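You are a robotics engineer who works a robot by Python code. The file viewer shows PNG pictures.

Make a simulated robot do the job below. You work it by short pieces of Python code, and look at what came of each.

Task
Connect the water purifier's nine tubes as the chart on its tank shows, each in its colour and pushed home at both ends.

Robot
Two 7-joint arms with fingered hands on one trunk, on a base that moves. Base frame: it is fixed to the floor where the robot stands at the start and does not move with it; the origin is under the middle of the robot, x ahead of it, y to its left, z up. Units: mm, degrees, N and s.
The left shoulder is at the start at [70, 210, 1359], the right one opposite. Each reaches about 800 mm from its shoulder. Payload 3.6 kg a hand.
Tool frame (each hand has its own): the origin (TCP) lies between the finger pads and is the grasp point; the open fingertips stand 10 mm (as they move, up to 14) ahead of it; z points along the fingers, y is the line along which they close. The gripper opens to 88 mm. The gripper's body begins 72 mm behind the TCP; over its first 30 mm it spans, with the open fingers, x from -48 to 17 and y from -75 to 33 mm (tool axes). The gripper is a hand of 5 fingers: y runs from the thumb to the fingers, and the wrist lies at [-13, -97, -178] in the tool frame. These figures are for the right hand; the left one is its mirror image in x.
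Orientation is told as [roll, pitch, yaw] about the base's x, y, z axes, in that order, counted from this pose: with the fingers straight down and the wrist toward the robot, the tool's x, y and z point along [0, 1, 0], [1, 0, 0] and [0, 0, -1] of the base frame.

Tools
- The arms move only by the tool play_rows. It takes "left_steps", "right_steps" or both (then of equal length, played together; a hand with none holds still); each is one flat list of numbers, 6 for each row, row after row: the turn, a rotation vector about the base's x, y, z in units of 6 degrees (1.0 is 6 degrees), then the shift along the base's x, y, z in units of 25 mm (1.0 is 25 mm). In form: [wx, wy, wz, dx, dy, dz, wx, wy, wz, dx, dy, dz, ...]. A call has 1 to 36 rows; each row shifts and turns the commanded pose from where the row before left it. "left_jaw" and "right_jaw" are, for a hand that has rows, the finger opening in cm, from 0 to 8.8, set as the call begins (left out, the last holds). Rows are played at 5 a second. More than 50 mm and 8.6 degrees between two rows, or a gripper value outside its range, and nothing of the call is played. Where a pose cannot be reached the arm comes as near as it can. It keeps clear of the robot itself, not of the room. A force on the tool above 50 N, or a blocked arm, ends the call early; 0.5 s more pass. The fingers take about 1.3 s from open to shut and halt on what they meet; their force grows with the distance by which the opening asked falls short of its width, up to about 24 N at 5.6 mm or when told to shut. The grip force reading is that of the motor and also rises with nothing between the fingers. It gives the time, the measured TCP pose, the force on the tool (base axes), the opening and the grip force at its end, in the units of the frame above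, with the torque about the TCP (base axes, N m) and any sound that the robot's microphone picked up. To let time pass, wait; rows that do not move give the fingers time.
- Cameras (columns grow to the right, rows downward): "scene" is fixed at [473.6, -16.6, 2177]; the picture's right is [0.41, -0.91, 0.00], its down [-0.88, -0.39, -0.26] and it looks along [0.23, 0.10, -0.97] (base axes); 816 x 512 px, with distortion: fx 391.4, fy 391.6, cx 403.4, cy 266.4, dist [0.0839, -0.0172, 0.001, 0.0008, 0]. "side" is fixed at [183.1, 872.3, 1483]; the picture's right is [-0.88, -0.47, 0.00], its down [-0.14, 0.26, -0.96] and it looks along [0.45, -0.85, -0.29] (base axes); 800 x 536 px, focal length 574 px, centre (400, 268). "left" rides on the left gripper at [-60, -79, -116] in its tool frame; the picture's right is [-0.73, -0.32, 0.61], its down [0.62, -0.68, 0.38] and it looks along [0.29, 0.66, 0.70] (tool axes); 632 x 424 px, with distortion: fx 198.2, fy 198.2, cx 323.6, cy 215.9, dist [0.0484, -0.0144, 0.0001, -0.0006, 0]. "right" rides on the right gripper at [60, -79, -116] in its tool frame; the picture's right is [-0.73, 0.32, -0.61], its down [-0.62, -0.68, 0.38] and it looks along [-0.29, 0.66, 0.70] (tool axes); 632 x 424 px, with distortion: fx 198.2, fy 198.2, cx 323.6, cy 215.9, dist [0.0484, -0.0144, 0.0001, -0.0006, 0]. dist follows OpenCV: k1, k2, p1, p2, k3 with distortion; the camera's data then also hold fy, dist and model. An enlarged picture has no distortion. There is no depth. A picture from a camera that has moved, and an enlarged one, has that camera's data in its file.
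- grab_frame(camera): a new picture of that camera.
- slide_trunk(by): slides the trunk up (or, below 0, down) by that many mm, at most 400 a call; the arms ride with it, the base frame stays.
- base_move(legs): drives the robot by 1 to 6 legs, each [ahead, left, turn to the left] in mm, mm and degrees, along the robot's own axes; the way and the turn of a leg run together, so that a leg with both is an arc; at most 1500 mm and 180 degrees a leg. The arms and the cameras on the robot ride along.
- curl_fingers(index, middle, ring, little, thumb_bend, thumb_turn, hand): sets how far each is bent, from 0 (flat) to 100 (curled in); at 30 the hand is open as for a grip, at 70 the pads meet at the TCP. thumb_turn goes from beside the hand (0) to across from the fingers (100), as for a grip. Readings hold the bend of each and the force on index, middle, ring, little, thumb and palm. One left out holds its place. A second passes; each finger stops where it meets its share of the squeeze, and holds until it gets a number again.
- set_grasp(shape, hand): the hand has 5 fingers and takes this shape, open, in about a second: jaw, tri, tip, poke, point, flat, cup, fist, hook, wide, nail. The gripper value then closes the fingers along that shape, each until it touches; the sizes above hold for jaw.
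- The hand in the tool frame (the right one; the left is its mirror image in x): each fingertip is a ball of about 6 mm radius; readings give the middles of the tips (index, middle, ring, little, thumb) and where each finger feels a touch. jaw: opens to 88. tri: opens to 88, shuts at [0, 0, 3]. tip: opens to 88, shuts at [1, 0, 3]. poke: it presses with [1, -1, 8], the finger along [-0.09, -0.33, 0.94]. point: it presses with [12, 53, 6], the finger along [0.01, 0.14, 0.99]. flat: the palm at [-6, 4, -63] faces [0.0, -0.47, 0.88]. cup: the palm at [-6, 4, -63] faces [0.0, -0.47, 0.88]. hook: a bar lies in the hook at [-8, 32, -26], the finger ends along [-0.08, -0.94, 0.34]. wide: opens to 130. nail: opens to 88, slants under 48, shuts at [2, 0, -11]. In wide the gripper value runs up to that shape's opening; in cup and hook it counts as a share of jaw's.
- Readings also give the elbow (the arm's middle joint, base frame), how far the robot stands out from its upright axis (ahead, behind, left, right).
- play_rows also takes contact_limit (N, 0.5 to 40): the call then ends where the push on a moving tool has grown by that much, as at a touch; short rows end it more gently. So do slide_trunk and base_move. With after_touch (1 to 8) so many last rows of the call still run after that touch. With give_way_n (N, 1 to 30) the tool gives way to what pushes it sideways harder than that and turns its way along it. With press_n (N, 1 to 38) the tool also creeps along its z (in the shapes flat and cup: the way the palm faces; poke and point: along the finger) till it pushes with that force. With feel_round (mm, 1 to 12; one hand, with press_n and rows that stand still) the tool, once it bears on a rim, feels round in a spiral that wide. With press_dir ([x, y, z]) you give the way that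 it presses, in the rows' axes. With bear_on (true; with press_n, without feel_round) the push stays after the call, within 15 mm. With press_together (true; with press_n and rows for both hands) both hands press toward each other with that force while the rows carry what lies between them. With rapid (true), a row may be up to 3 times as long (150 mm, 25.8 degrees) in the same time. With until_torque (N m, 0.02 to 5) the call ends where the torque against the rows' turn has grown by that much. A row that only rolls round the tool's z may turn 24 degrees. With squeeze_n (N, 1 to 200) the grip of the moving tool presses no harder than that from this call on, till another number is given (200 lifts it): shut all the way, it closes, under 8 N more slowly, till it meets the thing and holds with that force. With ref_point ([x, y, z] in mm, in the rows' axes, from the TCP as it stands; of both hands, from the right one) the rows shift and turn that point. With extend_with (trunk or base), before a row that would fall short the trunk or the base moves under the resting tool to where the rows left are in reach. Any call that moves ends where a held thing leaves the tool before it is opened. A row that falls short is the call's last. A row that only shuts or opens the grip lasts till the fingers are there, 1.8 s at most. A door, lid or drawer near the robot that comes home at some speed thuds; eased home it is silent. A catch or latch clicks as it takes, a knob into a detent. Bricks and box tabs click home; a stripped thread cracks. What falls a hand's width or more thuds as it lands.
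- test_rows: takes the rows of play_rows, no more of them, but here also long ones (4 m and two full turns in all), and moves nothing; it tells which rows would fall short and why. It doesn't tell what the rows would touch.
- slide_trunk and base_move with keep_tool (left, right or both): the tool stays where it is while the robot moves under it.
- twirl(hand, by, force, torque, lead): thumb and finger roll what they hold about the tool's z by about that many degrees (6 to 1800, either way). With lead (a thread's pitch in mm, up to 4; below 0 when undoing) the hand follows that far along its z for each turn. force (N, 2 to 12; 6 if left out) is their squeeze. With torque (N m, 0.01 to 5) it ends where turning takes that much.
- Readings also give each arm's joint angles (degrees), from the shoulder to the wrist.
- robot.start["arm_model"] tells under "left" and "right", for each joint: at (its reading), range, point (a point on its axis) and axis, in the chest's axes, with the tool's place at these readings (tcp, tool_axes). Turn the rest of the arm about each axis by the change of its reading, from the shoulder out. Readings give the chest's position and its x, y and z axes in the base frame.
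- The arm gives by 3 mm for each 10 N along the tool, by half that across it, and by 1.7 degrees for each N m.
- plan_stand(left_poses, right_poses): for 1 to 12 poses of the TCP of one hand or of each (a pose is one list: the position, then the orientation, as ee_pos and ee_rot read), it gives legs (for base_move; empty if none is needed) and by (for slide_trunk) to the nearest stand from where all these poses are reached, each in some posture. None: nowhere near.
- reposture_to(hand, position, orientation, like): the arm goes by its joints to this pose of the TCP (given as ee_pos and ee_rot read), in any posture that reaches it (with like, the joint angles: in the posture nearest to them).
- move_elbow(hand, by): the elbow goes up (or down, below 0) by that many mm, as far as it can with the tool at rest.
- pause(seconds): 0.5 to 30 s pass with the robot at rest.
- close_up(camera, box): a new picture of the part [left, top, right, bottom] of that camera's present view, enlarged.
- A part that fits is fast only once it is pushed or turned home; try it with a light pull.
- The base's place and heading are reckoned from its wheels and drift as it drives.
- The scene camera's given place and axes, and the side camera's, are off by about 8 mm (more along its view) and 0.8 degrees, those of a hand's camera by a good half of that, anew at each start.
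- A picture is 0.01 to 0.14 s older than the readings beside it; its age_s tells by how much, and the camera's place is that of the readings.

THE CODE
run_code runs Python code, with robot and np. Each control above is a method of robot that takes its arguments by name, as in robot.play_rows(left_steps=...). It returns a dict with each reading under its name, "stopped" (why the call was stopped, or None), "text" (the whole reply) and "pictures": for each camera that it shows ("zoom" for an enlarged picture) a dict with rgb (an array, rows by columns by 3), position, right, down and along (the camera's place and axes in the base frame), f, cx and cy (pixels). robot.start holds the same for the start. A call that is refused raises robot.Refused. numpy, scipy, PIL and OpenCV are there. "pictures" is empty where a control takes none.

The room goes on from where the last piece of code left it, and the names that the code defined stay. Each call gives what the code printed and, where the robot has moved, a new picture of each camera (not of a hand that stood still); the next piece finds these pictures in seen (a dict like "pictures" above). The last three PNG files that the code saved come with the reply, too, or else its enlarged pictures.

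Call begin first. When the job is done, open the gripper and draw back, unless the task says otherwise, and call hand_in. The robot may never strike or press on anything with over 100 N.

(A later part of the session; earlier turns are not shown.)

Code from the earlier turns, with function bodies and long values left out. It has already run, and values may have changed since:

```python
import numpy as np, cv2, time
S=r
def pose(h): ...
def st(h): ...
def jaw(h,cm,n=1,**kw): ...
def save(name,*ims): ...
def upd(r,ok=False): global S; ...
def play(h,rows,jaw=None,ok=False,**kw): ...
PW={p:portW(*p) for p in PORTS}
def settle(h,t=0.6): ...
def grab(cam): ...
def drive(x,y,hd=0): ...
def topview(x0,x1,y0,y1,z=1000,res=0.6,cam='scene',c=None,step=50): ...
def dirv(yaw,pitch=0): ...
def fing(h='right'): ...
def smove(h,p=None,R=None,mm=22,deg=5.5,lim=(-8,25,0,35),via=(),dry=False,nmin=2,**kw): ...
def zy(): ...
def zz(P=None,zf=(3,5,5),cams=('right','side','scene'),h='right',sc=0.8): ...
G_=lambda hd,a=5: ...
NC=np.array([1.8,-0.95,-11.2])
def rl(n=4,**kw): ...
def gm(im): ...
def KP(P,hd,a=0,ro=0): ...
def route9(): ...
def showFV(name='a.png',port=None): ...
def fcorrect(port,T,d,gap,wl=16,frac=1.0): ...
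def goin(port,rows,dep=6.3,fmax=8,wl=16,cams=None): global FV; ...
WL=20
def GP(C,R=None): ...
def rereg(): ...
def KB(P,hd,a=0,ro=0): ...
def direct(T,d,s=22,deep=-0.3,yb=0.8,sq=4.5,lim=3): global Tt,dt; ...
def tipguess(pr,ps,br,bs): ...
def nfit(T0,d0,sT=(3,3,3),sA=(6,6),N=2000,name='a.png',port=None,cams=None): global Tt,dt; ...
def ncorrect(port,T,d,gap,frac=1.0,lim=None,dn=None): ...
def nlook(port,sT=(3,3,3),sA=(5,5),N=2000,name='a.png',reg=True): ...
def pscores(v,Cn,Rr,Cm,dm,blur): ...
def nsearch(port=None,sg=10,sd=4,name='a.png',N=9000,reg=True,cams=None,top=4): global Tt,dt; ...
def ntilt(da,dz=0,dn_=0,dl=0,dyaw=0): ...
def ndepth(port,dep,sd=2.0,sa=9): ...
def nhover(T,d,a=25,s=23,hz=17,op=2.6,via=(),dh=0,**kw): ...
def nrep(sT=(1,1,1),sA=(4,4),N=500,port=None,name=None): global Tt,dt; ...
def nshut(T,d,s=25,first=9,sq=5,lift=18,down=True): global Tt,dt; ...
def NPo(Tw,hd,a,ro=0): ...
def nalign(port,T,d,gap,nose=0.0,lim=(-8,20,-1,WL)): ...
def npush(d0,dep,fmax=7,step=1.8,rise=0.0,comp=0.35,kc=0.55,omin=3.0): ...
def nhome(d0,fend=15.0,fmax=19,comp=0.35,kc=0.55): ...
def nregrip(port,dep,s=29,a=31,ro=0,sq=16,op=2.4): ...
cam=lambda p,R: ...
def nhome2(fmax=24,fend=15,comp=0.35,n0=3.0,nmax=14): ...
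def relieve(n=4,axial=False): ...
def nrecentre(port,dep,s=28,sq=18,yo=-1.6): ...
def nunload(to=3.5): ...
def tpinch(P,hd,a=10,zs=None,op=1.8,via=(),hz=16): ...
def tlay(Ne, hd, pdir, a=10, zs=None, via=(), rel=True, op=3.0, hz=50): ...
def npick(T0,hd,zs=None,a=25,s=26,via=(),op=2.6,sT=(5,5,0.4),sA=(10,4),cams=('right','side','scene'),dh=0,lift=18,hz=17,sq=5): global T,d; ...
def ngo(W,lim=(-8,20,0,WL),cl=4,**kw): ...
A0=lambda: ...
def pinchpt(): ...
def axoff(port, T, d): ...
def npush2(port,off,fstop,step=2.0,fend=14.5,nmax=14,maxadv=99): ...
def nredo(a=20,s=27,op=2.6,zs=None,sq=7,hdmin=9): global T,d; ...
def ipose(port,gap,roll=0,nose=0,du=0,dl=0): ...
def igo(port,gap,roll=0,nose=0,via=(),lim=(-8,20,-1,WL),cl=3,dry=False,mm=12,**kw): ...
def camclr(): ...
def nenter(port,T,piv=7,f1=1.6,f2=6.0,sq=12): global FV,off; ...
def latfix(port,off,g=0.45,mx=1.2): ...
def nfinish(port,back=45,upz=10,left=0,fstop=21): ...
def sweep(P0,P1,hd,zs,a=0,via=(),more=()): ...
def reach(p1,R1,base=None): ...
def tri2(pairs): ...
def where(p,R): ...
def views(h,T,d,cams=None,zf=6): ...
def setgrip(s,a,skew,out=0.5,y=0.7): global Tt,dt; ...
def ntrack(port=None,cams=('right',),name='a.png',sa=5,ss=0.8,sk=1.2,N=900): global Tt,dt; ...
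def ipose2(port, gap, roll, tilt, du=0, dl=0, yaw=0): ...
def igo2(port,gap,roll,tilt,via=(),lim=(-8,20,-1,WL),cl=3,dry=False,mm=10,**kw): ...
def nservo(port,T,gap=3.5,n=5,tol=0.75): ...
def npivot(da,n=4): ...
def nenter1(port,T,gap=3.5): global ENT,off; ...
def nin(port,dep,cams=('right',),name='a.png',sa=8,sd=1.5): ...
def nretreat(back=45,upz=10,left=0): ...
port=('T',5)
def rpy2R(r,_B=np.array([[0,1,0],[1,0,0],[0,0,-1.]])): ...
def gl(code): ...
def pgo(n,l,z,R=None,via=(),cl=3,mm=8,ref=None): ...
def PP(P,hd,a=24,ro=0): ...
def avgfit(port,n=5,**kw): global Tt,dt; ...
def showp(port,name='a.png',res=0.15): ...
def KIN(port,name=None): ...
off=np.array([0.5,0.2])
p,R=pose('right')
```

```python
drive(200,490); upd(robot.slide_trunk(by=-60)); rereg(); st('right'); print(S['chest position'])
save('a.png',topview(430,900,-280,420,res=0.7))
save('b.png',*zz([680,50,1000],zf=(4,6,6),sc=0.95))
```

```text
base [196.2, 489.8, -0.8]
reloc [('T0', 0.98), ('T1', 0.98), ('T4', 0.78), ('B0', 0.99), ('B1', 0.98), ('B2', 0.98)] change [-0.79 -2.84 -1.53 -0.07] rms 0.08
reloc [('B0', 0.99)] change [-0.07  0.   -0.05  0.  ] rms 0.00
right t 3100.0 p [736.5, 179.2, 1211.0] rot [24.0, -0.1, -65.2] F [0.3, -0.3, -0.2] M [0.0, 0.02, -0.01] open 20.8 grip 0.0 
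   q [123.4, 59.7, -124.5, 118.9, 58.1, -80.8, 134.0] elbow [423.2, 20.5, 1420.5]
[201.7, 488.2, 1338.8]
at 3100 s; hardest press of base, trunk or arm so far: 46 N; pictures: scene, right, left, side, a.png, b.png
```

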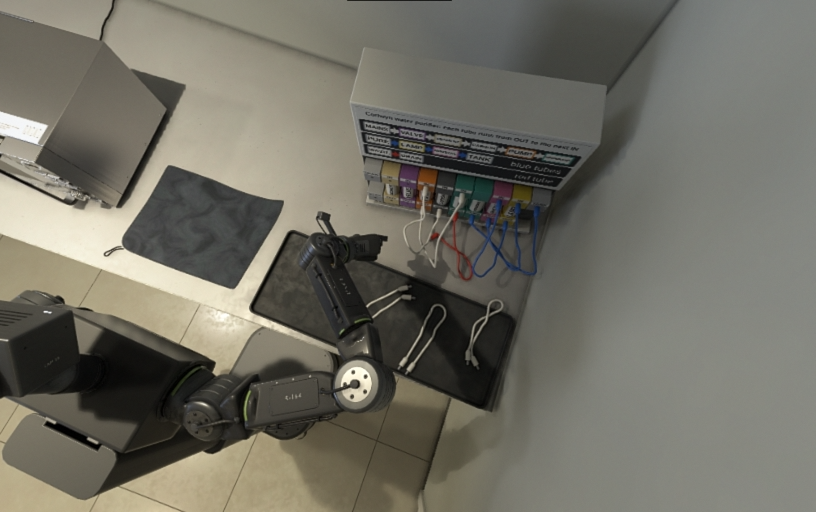

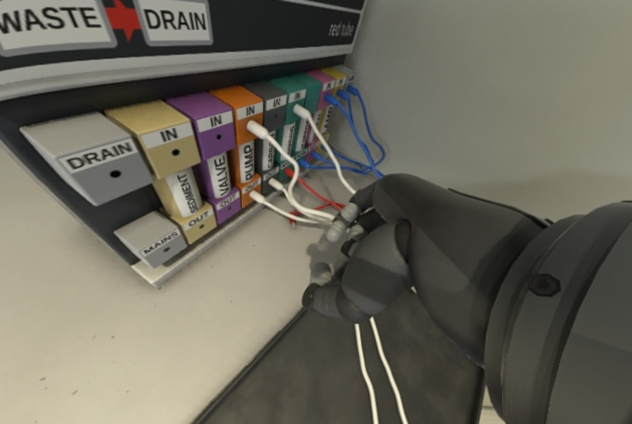

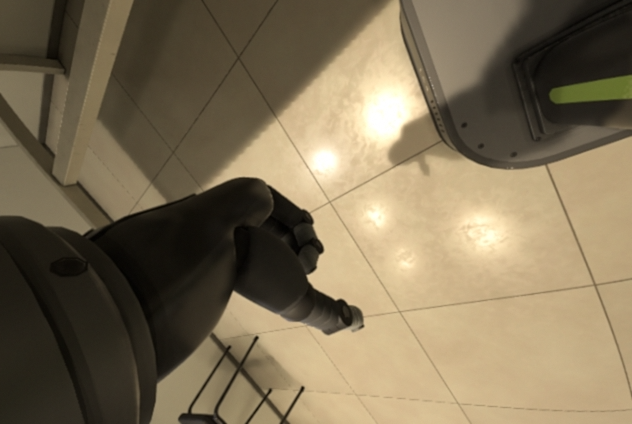

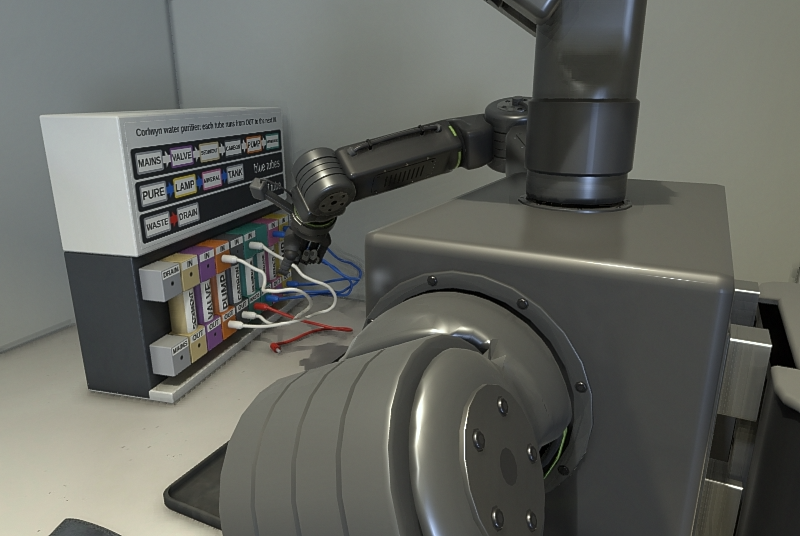

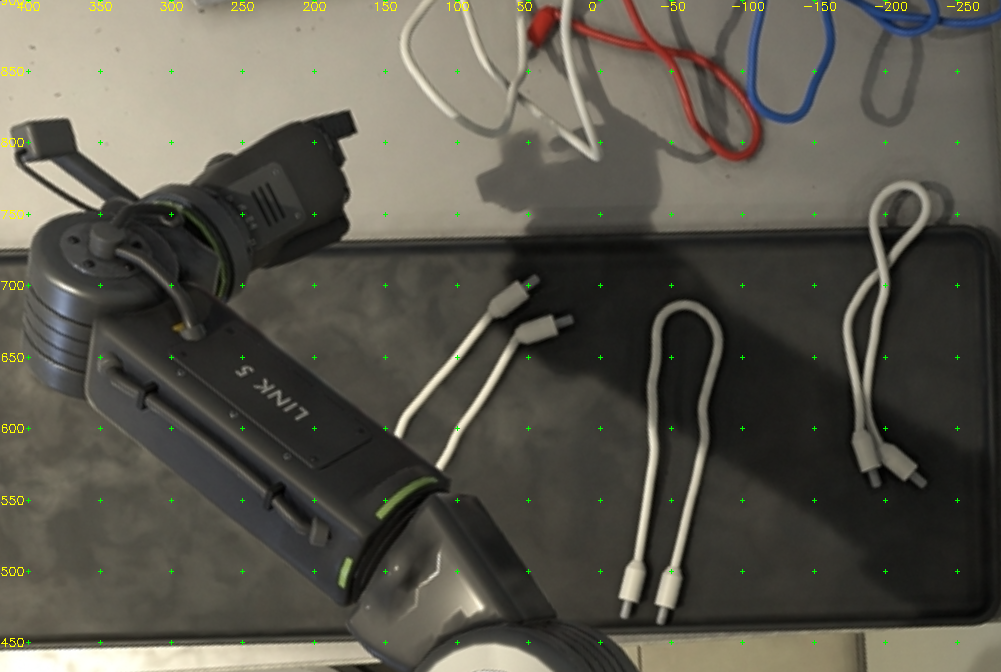

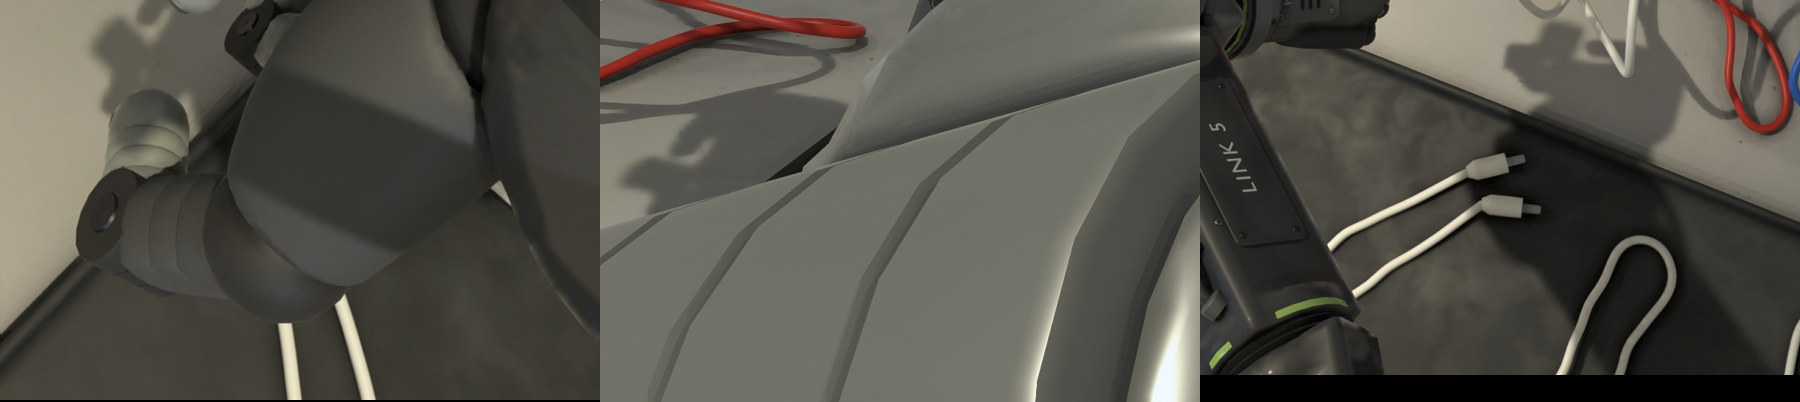

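```python
for hd in (-40,-25,-15,-5,138):
    R=G_(hd,10); p=np.array([645,105,zy()+6.])-R@NC
    print(hd,reach(p,R),'|',reach(p,R,[140,490,0,1339]),'|',reach(p,R,[140,560,0,1339]))
for hd in (20,45):
    R=G_(hd,10); p=np.array([590,240,zy()+6.])-R@NC
    print(hd,reach(p,R),'|',reach(p,R,[140,490,0,1339]),'|',reach(p,R,[140,560,0,1339]))
save('a.png',topview(500,740,0,220,z=997,res=0.3,step=25))
```

```text
-40 none | none | mg 3 q [98, 41, -143, 73, 89, -78, 165] E [454, 160, 1348]
-25 none | mg 3 q [99, 39, -141, 87, 80, -78, 168] E [460, 99, 1358] | mg 5 q [98, 47, -140, 82, 75, -76, 159] E [435, 138, 1350]
-15 none | mg 4 q [101, 41, -143, 92, 73, -75, 165] E [453, 90, 1363] | mg 6 q [98, 51, -137, 87, 66, -75, 154] E [419, 122, 1346]
-5 mg 3 q [104, 51, -144, 110, 58, -78, 167] E [472, 46, 1365] | mg 6 q [100, 46, -140, 96, 64, -75, 159] E [438, 73, 1358] | mg 8 q [97, 56, -134, 91, 58, -73, 148] E [401, 107, 1341]
138 mg 35 q [69, 77, -97, 87, 129, -44, -60] E [356, -17, 1299] | mg 31 q [68, 67, -93, 72, 131, -50, -63] E [347, 9, 1283] | mg 21 q [72, 64, -100, 54, 143, -59, -78] E [360, 86, 1284]
20 none | mg 3 q [102, 36, -143, 119, 52, -78, 169] E [470, 116, 1370] | mg 4 q [102, 51, -142, 119, 43, -77, 158] E [418, 123, 1358]
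45 mg 1 q [100, 48, -146, 134, 26, -79, 156] E [483, 55, 1351] | mg 8 q [98, 49, -138, 124, 31, -73, 146] E [427, 60, 1346] | mg 13 q [91, 67, -129, 122, 26, -68, 130] E [353, 77, 1322]
at 3100 s; hardest press of base, trunk or arm so far: 46 N; pictures: a.png
```

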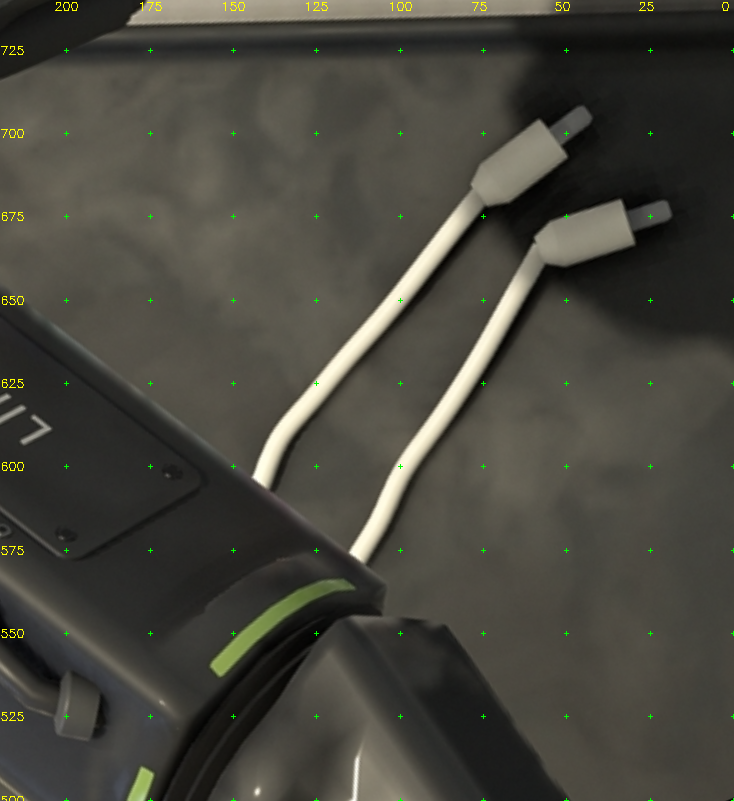

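```python
drive(125,560); rereg()
im=topview(500,740,0,220,z=997,res=0.3,step=25); save('a.png',im); st('right')
for hd in (-35,-28,-20):
    R=G_(hd,8); p=np.array([640,110,zy()+6.])-R@NC; print(hd,reach(p,R))
```

```text
base [134.1, 555.0, -0.5]
reloc [('T0', 0.99), ('T1', 0.98), ('T2', 0.98), ('T4', 0.79), ('B0', 0.99), ('B1', 0.98), ('B2', 0.98)] change [ 0.26 -1.18 -0.16 -0.06] rms 0.11
reloc [('T0', 0.99), ('T1', 0.98), ('T2', 0.98), ('B0', 0.99)] change [-0.26  0.03  0.27 -0.01] rms 0.07
right t 3102.0 p [667.0, 245.5, 1209.9] rot [24.0, 0.0, -65.2] F [0.0, -1.5, 0.0] M [0.02, 0.0, 0.04] open 20.8 grip 0.1 
   q [123.3, 59.7, -124.5, 118.9, 58.0, -80.8, 134.0] elbow [350.1, 89.6, 1422.3]
-35 mg 2 q [97, 40, -141, 73, 87, -79, 161] E [443, 154, 1346]
-28 mg 4 q [98, 42, -141, 77, 83, -77, 158] E [437, 147, 1351]
-20 mg 5 q [97, 46, -138, 82, 74, -76, 155] E [425, 133, 1347]
at 3102 s; hardest press of base, trunk or arm so far: 46 N; pictures: scene, right, left, side, a.png
```

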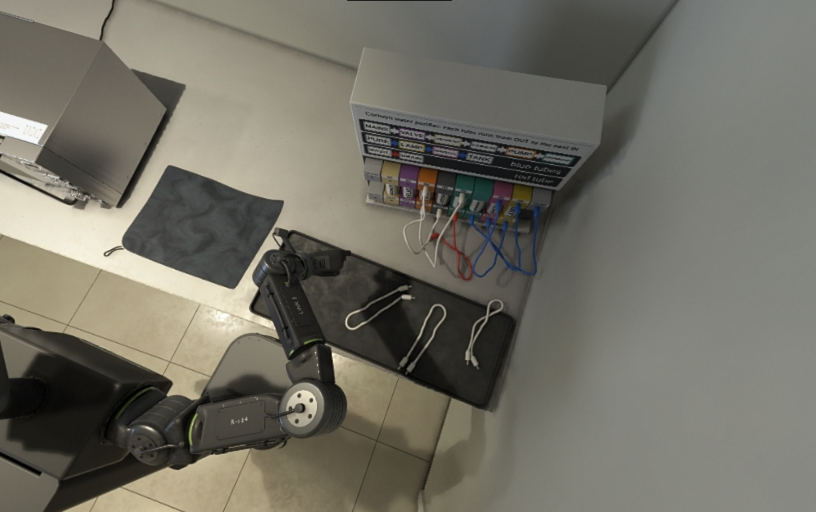

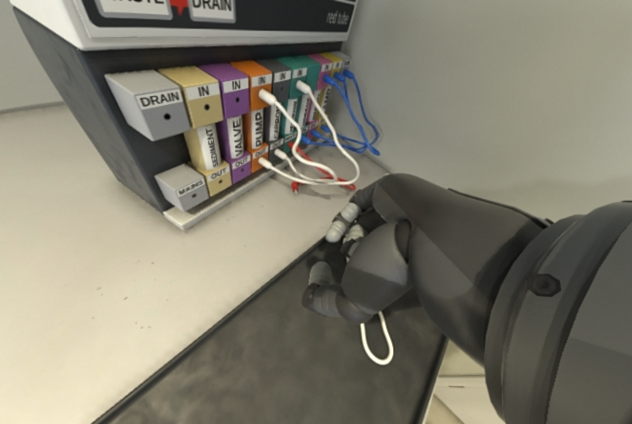

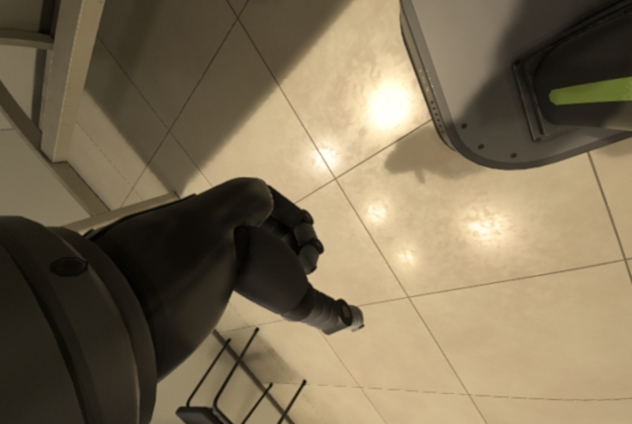

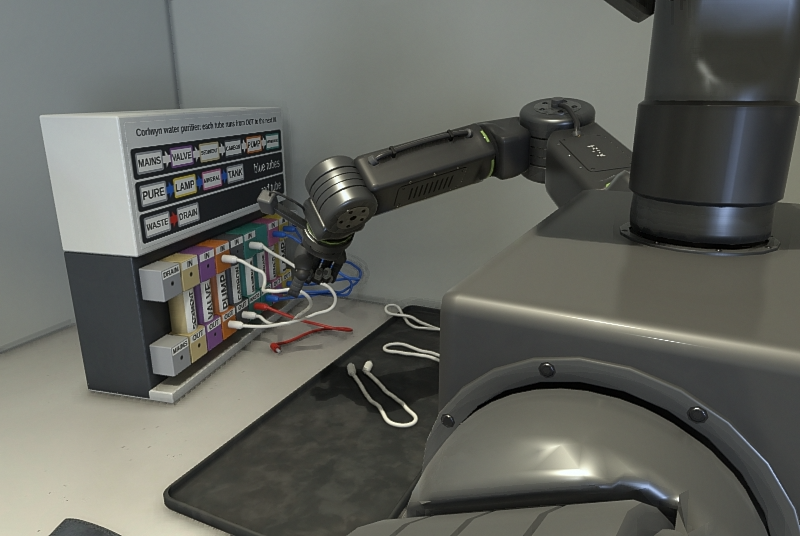

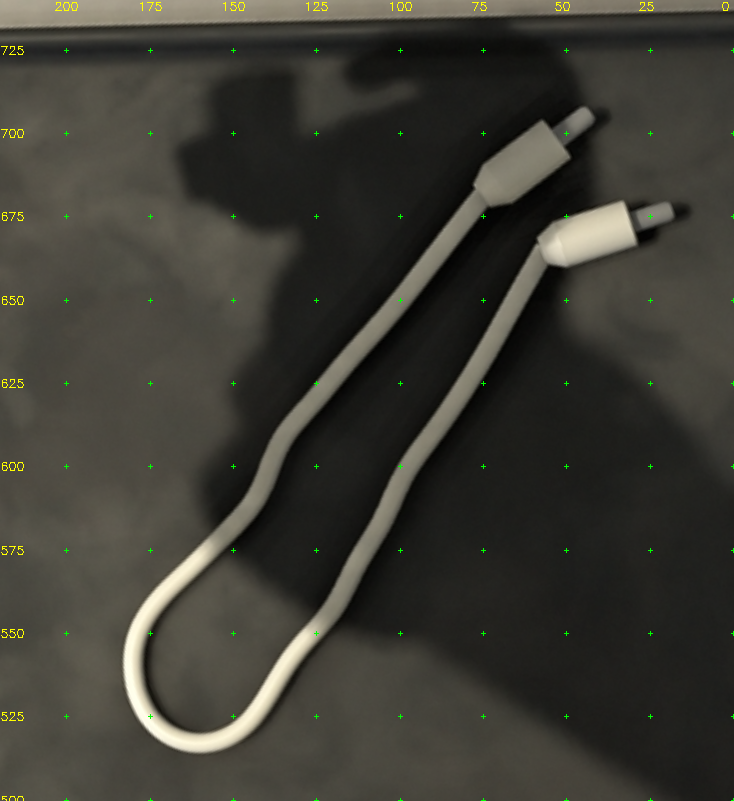

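```python
tpinch([640,109],-22,a=8,zs=zy(),op=1.6,via=[([660,150,1100],G_(-5,14))])
play('right',[[0,0,0,0,0,8/25]]*3+[[0]*6]*2); fing()
save('a.png',*zz([650,100,1010],zf=(2.5,6,6),sc=0.95))
```

```text
>> stopped in row 8 (right hand): the force on the tool changed by as much as was asked; the commanded pose now lies on the row's line, as far along as the tool got
  NC [1.86 1.9  3.  ]
  tips [[2.2, 5.4, -10.5], [-7.0, -2.1, -47.9], [0.8, -10.5, -12.8]] touch [[2.2, 5.6, -4.6], [-3.1, -5.7, -5.1]] f [0.8, 0.1, 0.1, 0.0, 1.3, 0.1] open 1.8 grip 5.1 t 3117.4
  tips [[4.2, 5.2, -9.9], [-7.0, -2.0, -46.1], [1.0, -9.8, -10.9]] touch [] f [0.1, 0.0, 0.0, 0.0, 0.0, 0.0] open 0.8 grip 2.6 t 3118.6
at 3119 s; hardest press of base, trunk or arm so far: 46 N; pictures: scene, right, side, a.png
```

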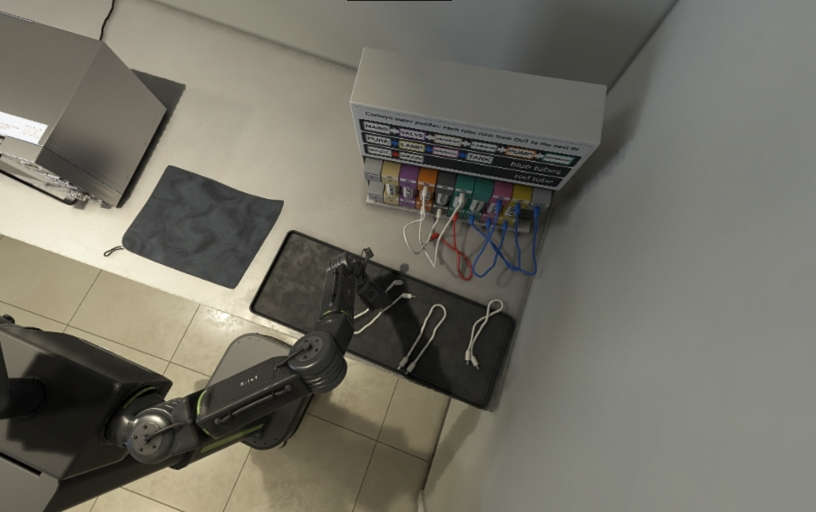

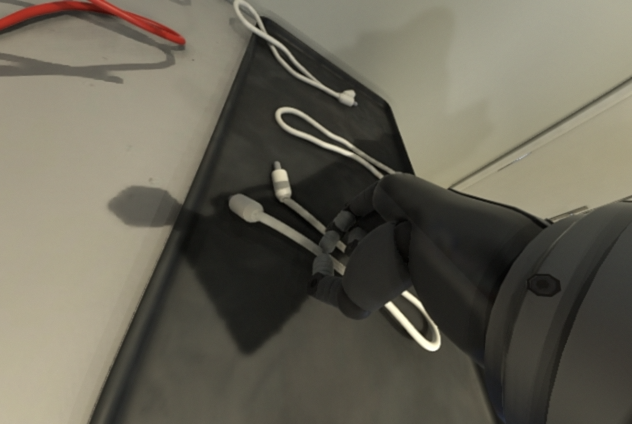

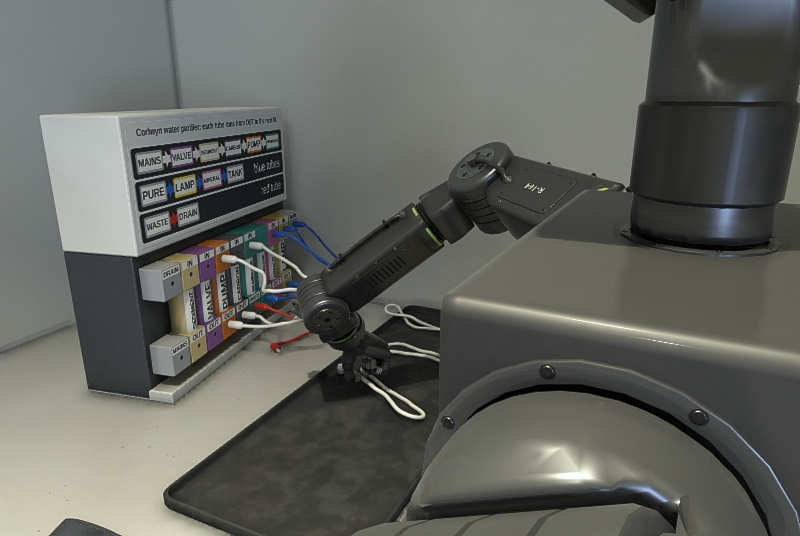

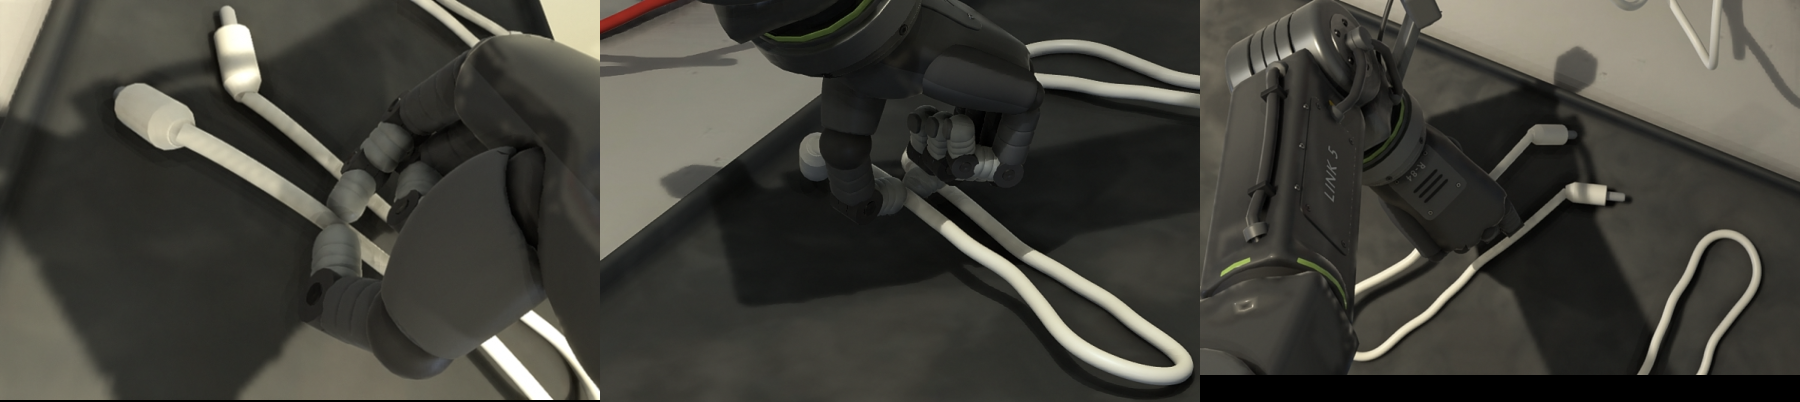

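```python
settle('right',0.8); fing(); st('right')
save('a.png',*zz([645,105,1010],zf=(4,6,6),sc=0.95))
```

```text
tips [[4.2, 5.2, -9.9], [-7.0, -1.9, -46.2], [1.0, -9.8, -10.9]] touch [] f [0.1, 0.0, 0.0, 0.0, 0.0, 0.1] open 0.8 grip 3.5 t 3119.6
right t 3119.6 p [639.4, 110.0, 1013.1] rot [7.9, -0.1, -111.9] F [-0.5, 0.6, 0.3] M [0.03, 0.01, 0.0] open 0.8 grip 3.5 
   q [100.9, 47.0, -137.4, 83.2, 75.8, -79.8, 154.2] elbow [417.8, 129.6, 1357.8]
at 3120 s; hardest press of base, trunk or arm so far: 46 N; pictures: scene, side, a.png
```

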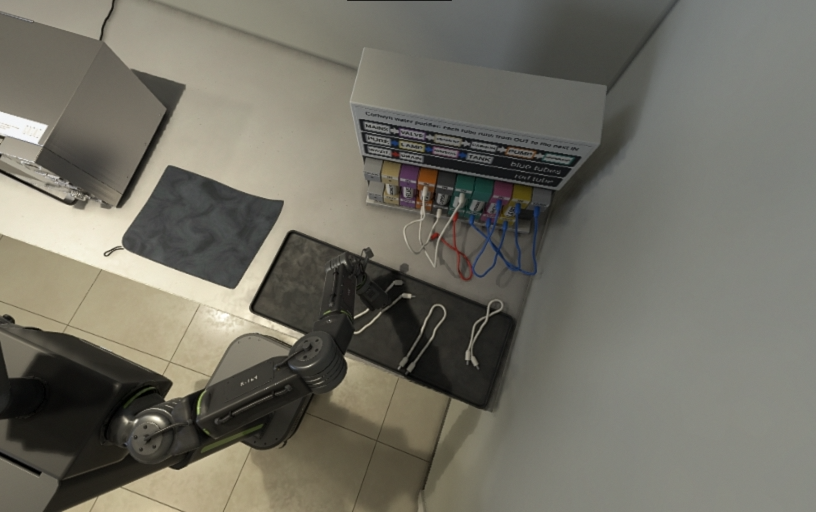

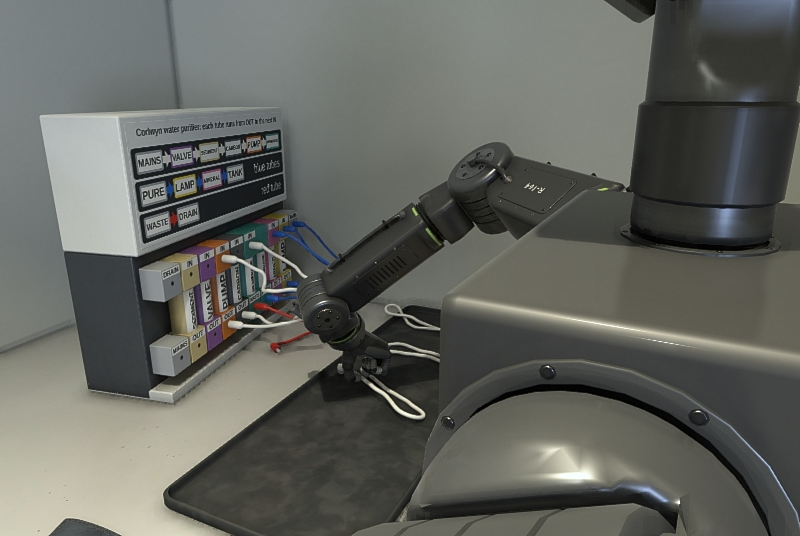

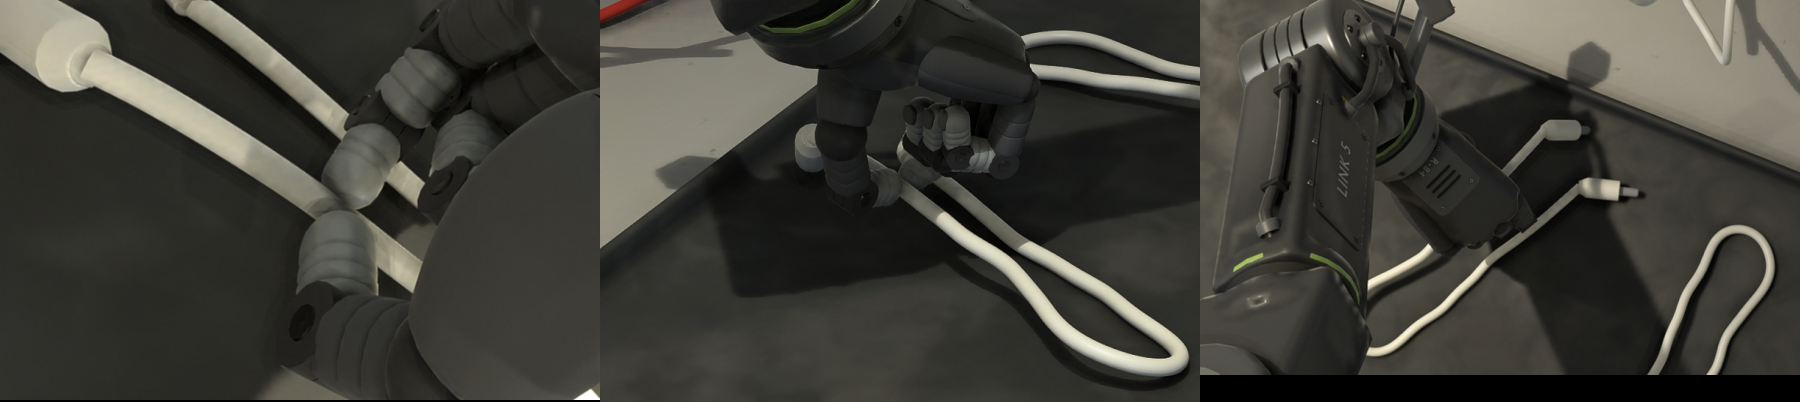

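```python
def NK(P,hd,a=10): R=G_(hd,a); return np.array(P,float)-R@NC,R
K=[NK([645,120,1055],-10),NK([700,190,1060],25),NK([785,240,1052],55)]
smove('right',*K[-1],via=K[:-1],mm=16,contact_limit=4); settle('right',0.5); fing()
save('a.png',*zz([800,260,1020],zf=(2,4,4),sc=0.95))
```

```text
tips [[2.7, 5.1, -8.6], [-7.0, -1.9, -46.2], [2.0, -9.9, -10.7]] touch [] f [0.0, 0.0, 0.1, 0.1, 0.0, 0.0] open 0.4 grip 2.7 t 3129.5
at 3130 s; hardest press of base, trunk or arm so far: 46 N; pictures: scene, right, side, a.png
```

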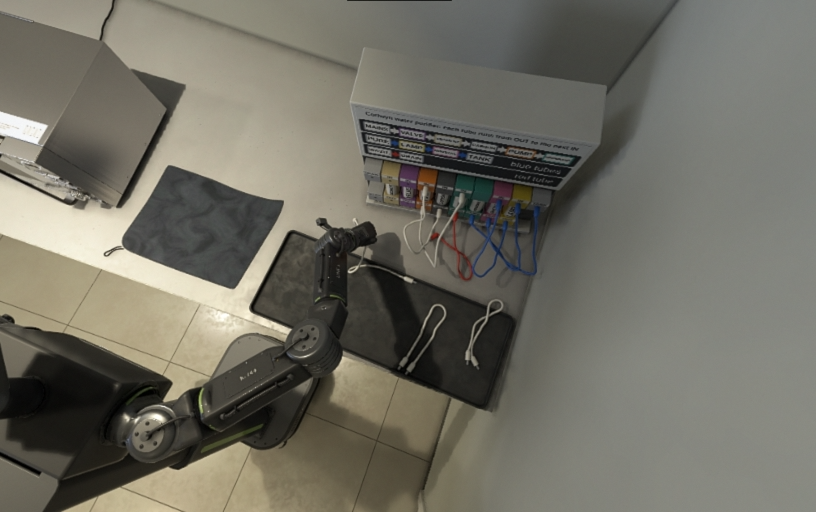

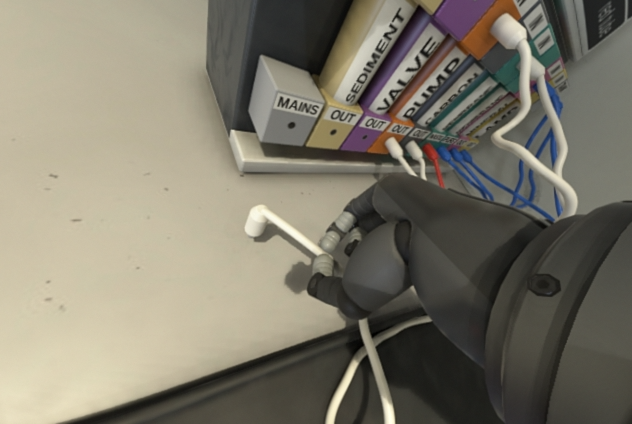

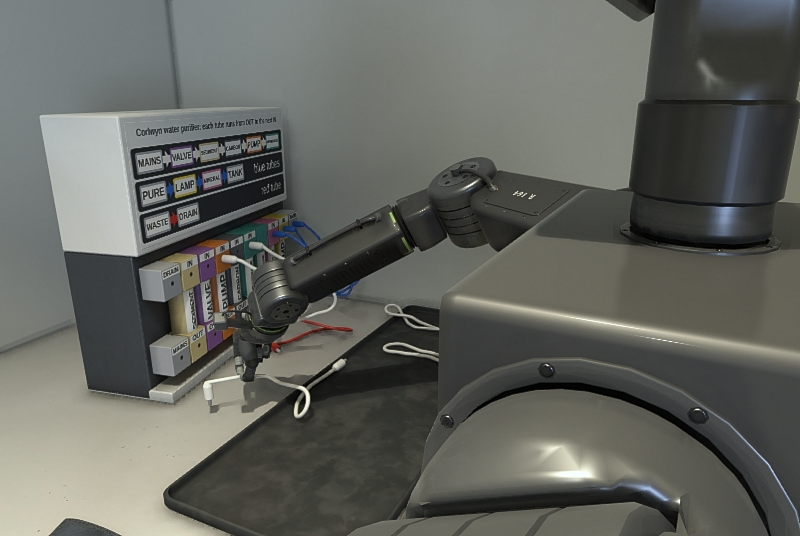

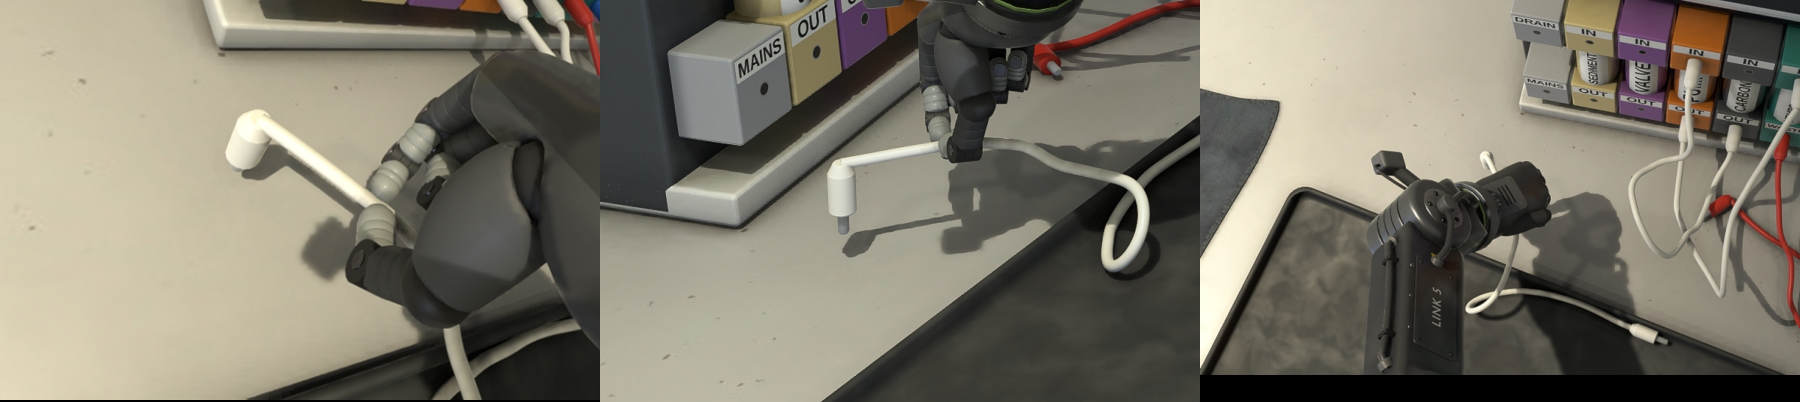

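```python
u=dirv(24); N0=np.array([812,250,0.])
K=[NK(N0+[0,0,1052],55),NK(N0+[0,0,1042],55),NK(N0-u*10+[0,0,1037],55),NK(N0-u*26+[0,0,1028],55),NK(N0-u*40+[0,0,1016],55),NK(N0-u*50+[0,0,1005],55)]
smove('right',*K[0],mm=12,contact_limit=4); settle('right',0.6)
smove('right',*K[-1],via=K[1:-1],mm=9,contact_limit=4,ok=True); im=zz([820,280,1000],zf=(2,4,4),sc=0.95); save('b.png',*im)
jaw('right',1.6,2); jaw('right',3.0,3); p,R=pose('right'); smove('right',p+[0,0,50],mm=12,contact_limit=3,ok=True); settle('right',0.5)
save('a.png',*zz([820,280,1000],zf=(2,4,4),sc=0.95))
```

```text
off target by 3.2 mm 0.3 deg [-3.2 -0.2  0.2]
at 3144 s; hardest press of base, trunk or arm so far: 46 N; pictures: scene, right, side, b.png, a.png
```

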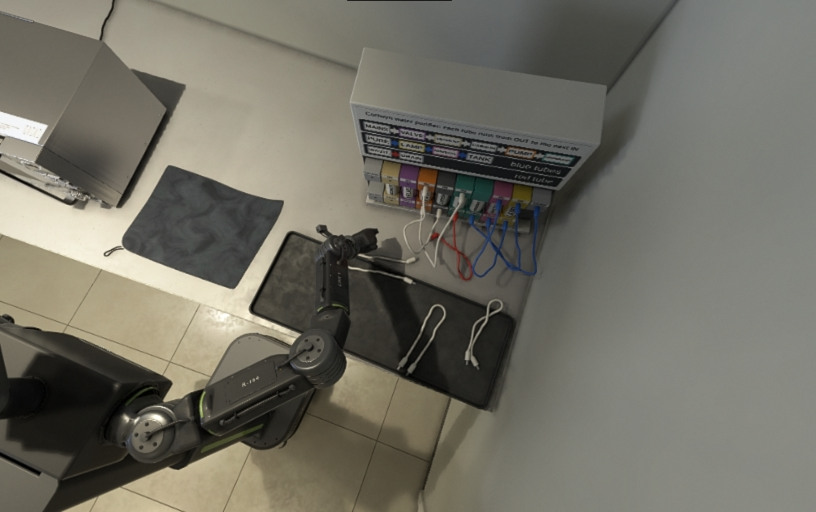

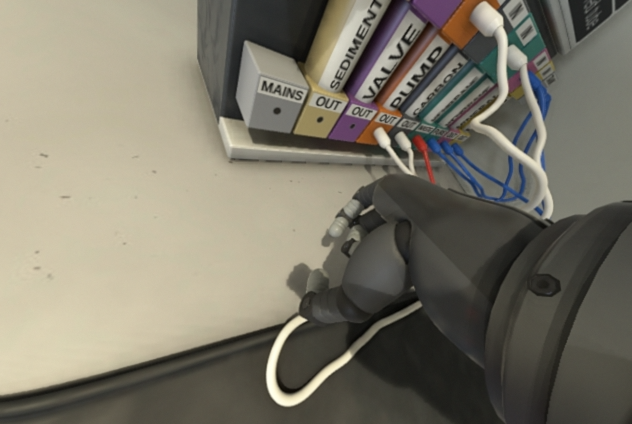

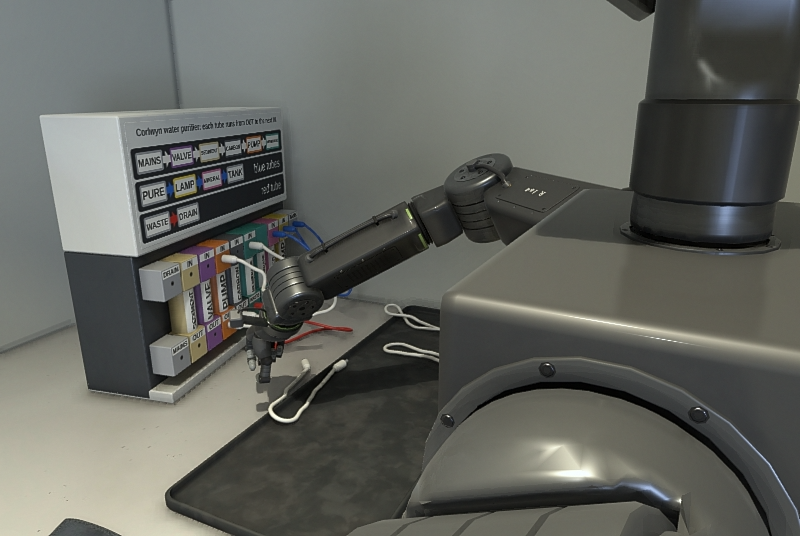

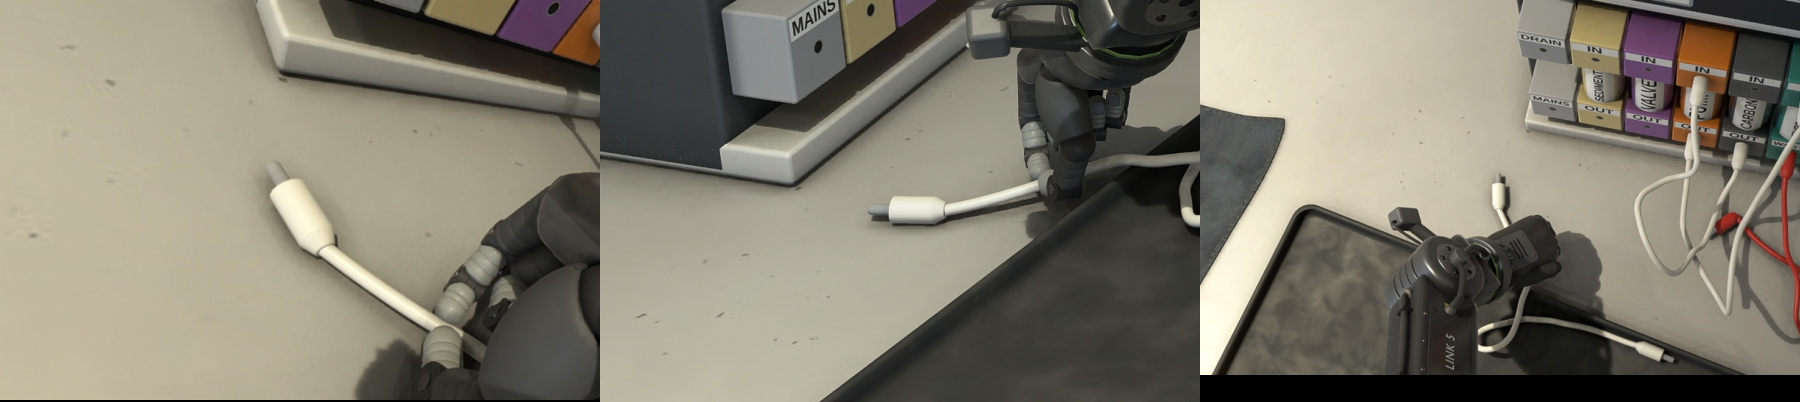

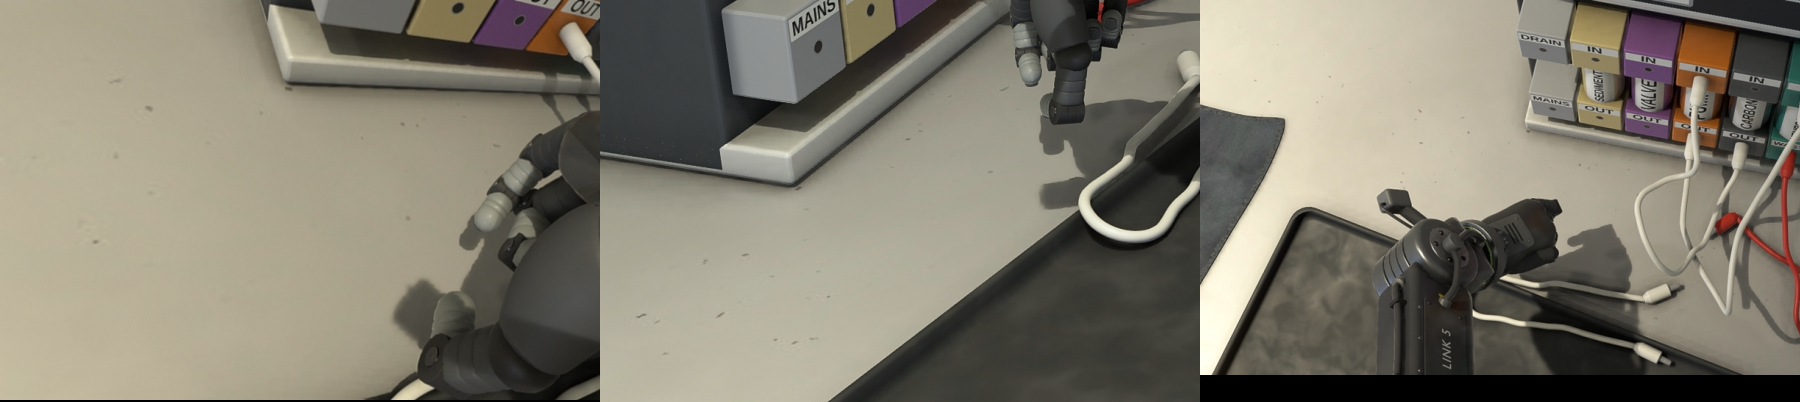

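```python
p,R=pose('right'); smove('right',[700,330,1120],G_(40,15),mm=20,contact_limit=4); settle('right',0.5); rl(srch=9)
save('a.png',topview(440,900,-20,500,z=998,res=0.55))
c0=robot.start['pictures']['scene']['rgb']; c1=grab('scene')['rgb']
save('b.png',cv2.resize(np.vstack([c0[215:420,235:535],c1[215:420,235:535]]),None,fx=2.5,fy=2.5,interpolation=cv2.INTER_CUBIC))
for P,hd in (([530,330],50),([540,280],55),([560,250],60),([530,220],70),([675,230],20)):
    p,R=NK([*P,zy()+6],hd,8); print(P,hd,reach(p,R),'|',reach(p,R,[70,560,0,1339]))
```

```text
reloc [('T0', 0.98), ('T1', 0.98), ('T2', 0.97), ('B0', 0.99)] change [ 1.17 -0.13 -0.43 -0.04] rms 0.02
[530, 330] 50 mg 2 q [100, 42, -145, 132, 28, -77, 153] E [433, 146, 1358] | mg 8 q [96, 47, -135, 122, 32, -73, 140] E [368, 141, 1341]
[540, 280] 55 mg 10 q [91, 64, -132, 131, 21, -71, 129] E [350, 76, 1322] | mg 16 q [91, 60, -128, 120, 27, -65, 124] E [314, 95, 1324]
[560, 250] 60 mg 18 q [84, 71, -122, 126, 21, -62, 115] E [314, 59, 1312] | mg 24 q [84, 66, -118, 114, 28, -57, 110] E [287, 80, 1310]
[530, 220] 70 mg 16 q [72, 84, -110, 128, 19, -50, 99] E [248, 40, 1311] | mg 27 q [75, 77, -108, 117, 27, -47, 94] E [229, 56, 1305]
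[675, 230] 20 mg 11 q [96, 41, -134, 95, 54, -70, 142] E [440, 153, 1346] | mg 15 q [94, 36, -132, 78, 61, -65, 133] E [404, 189, 1336]
at 3151 s; hardest press of base, trunk or arm so far: 46 N; pictures: scene, right, side, a.png, b.png
```

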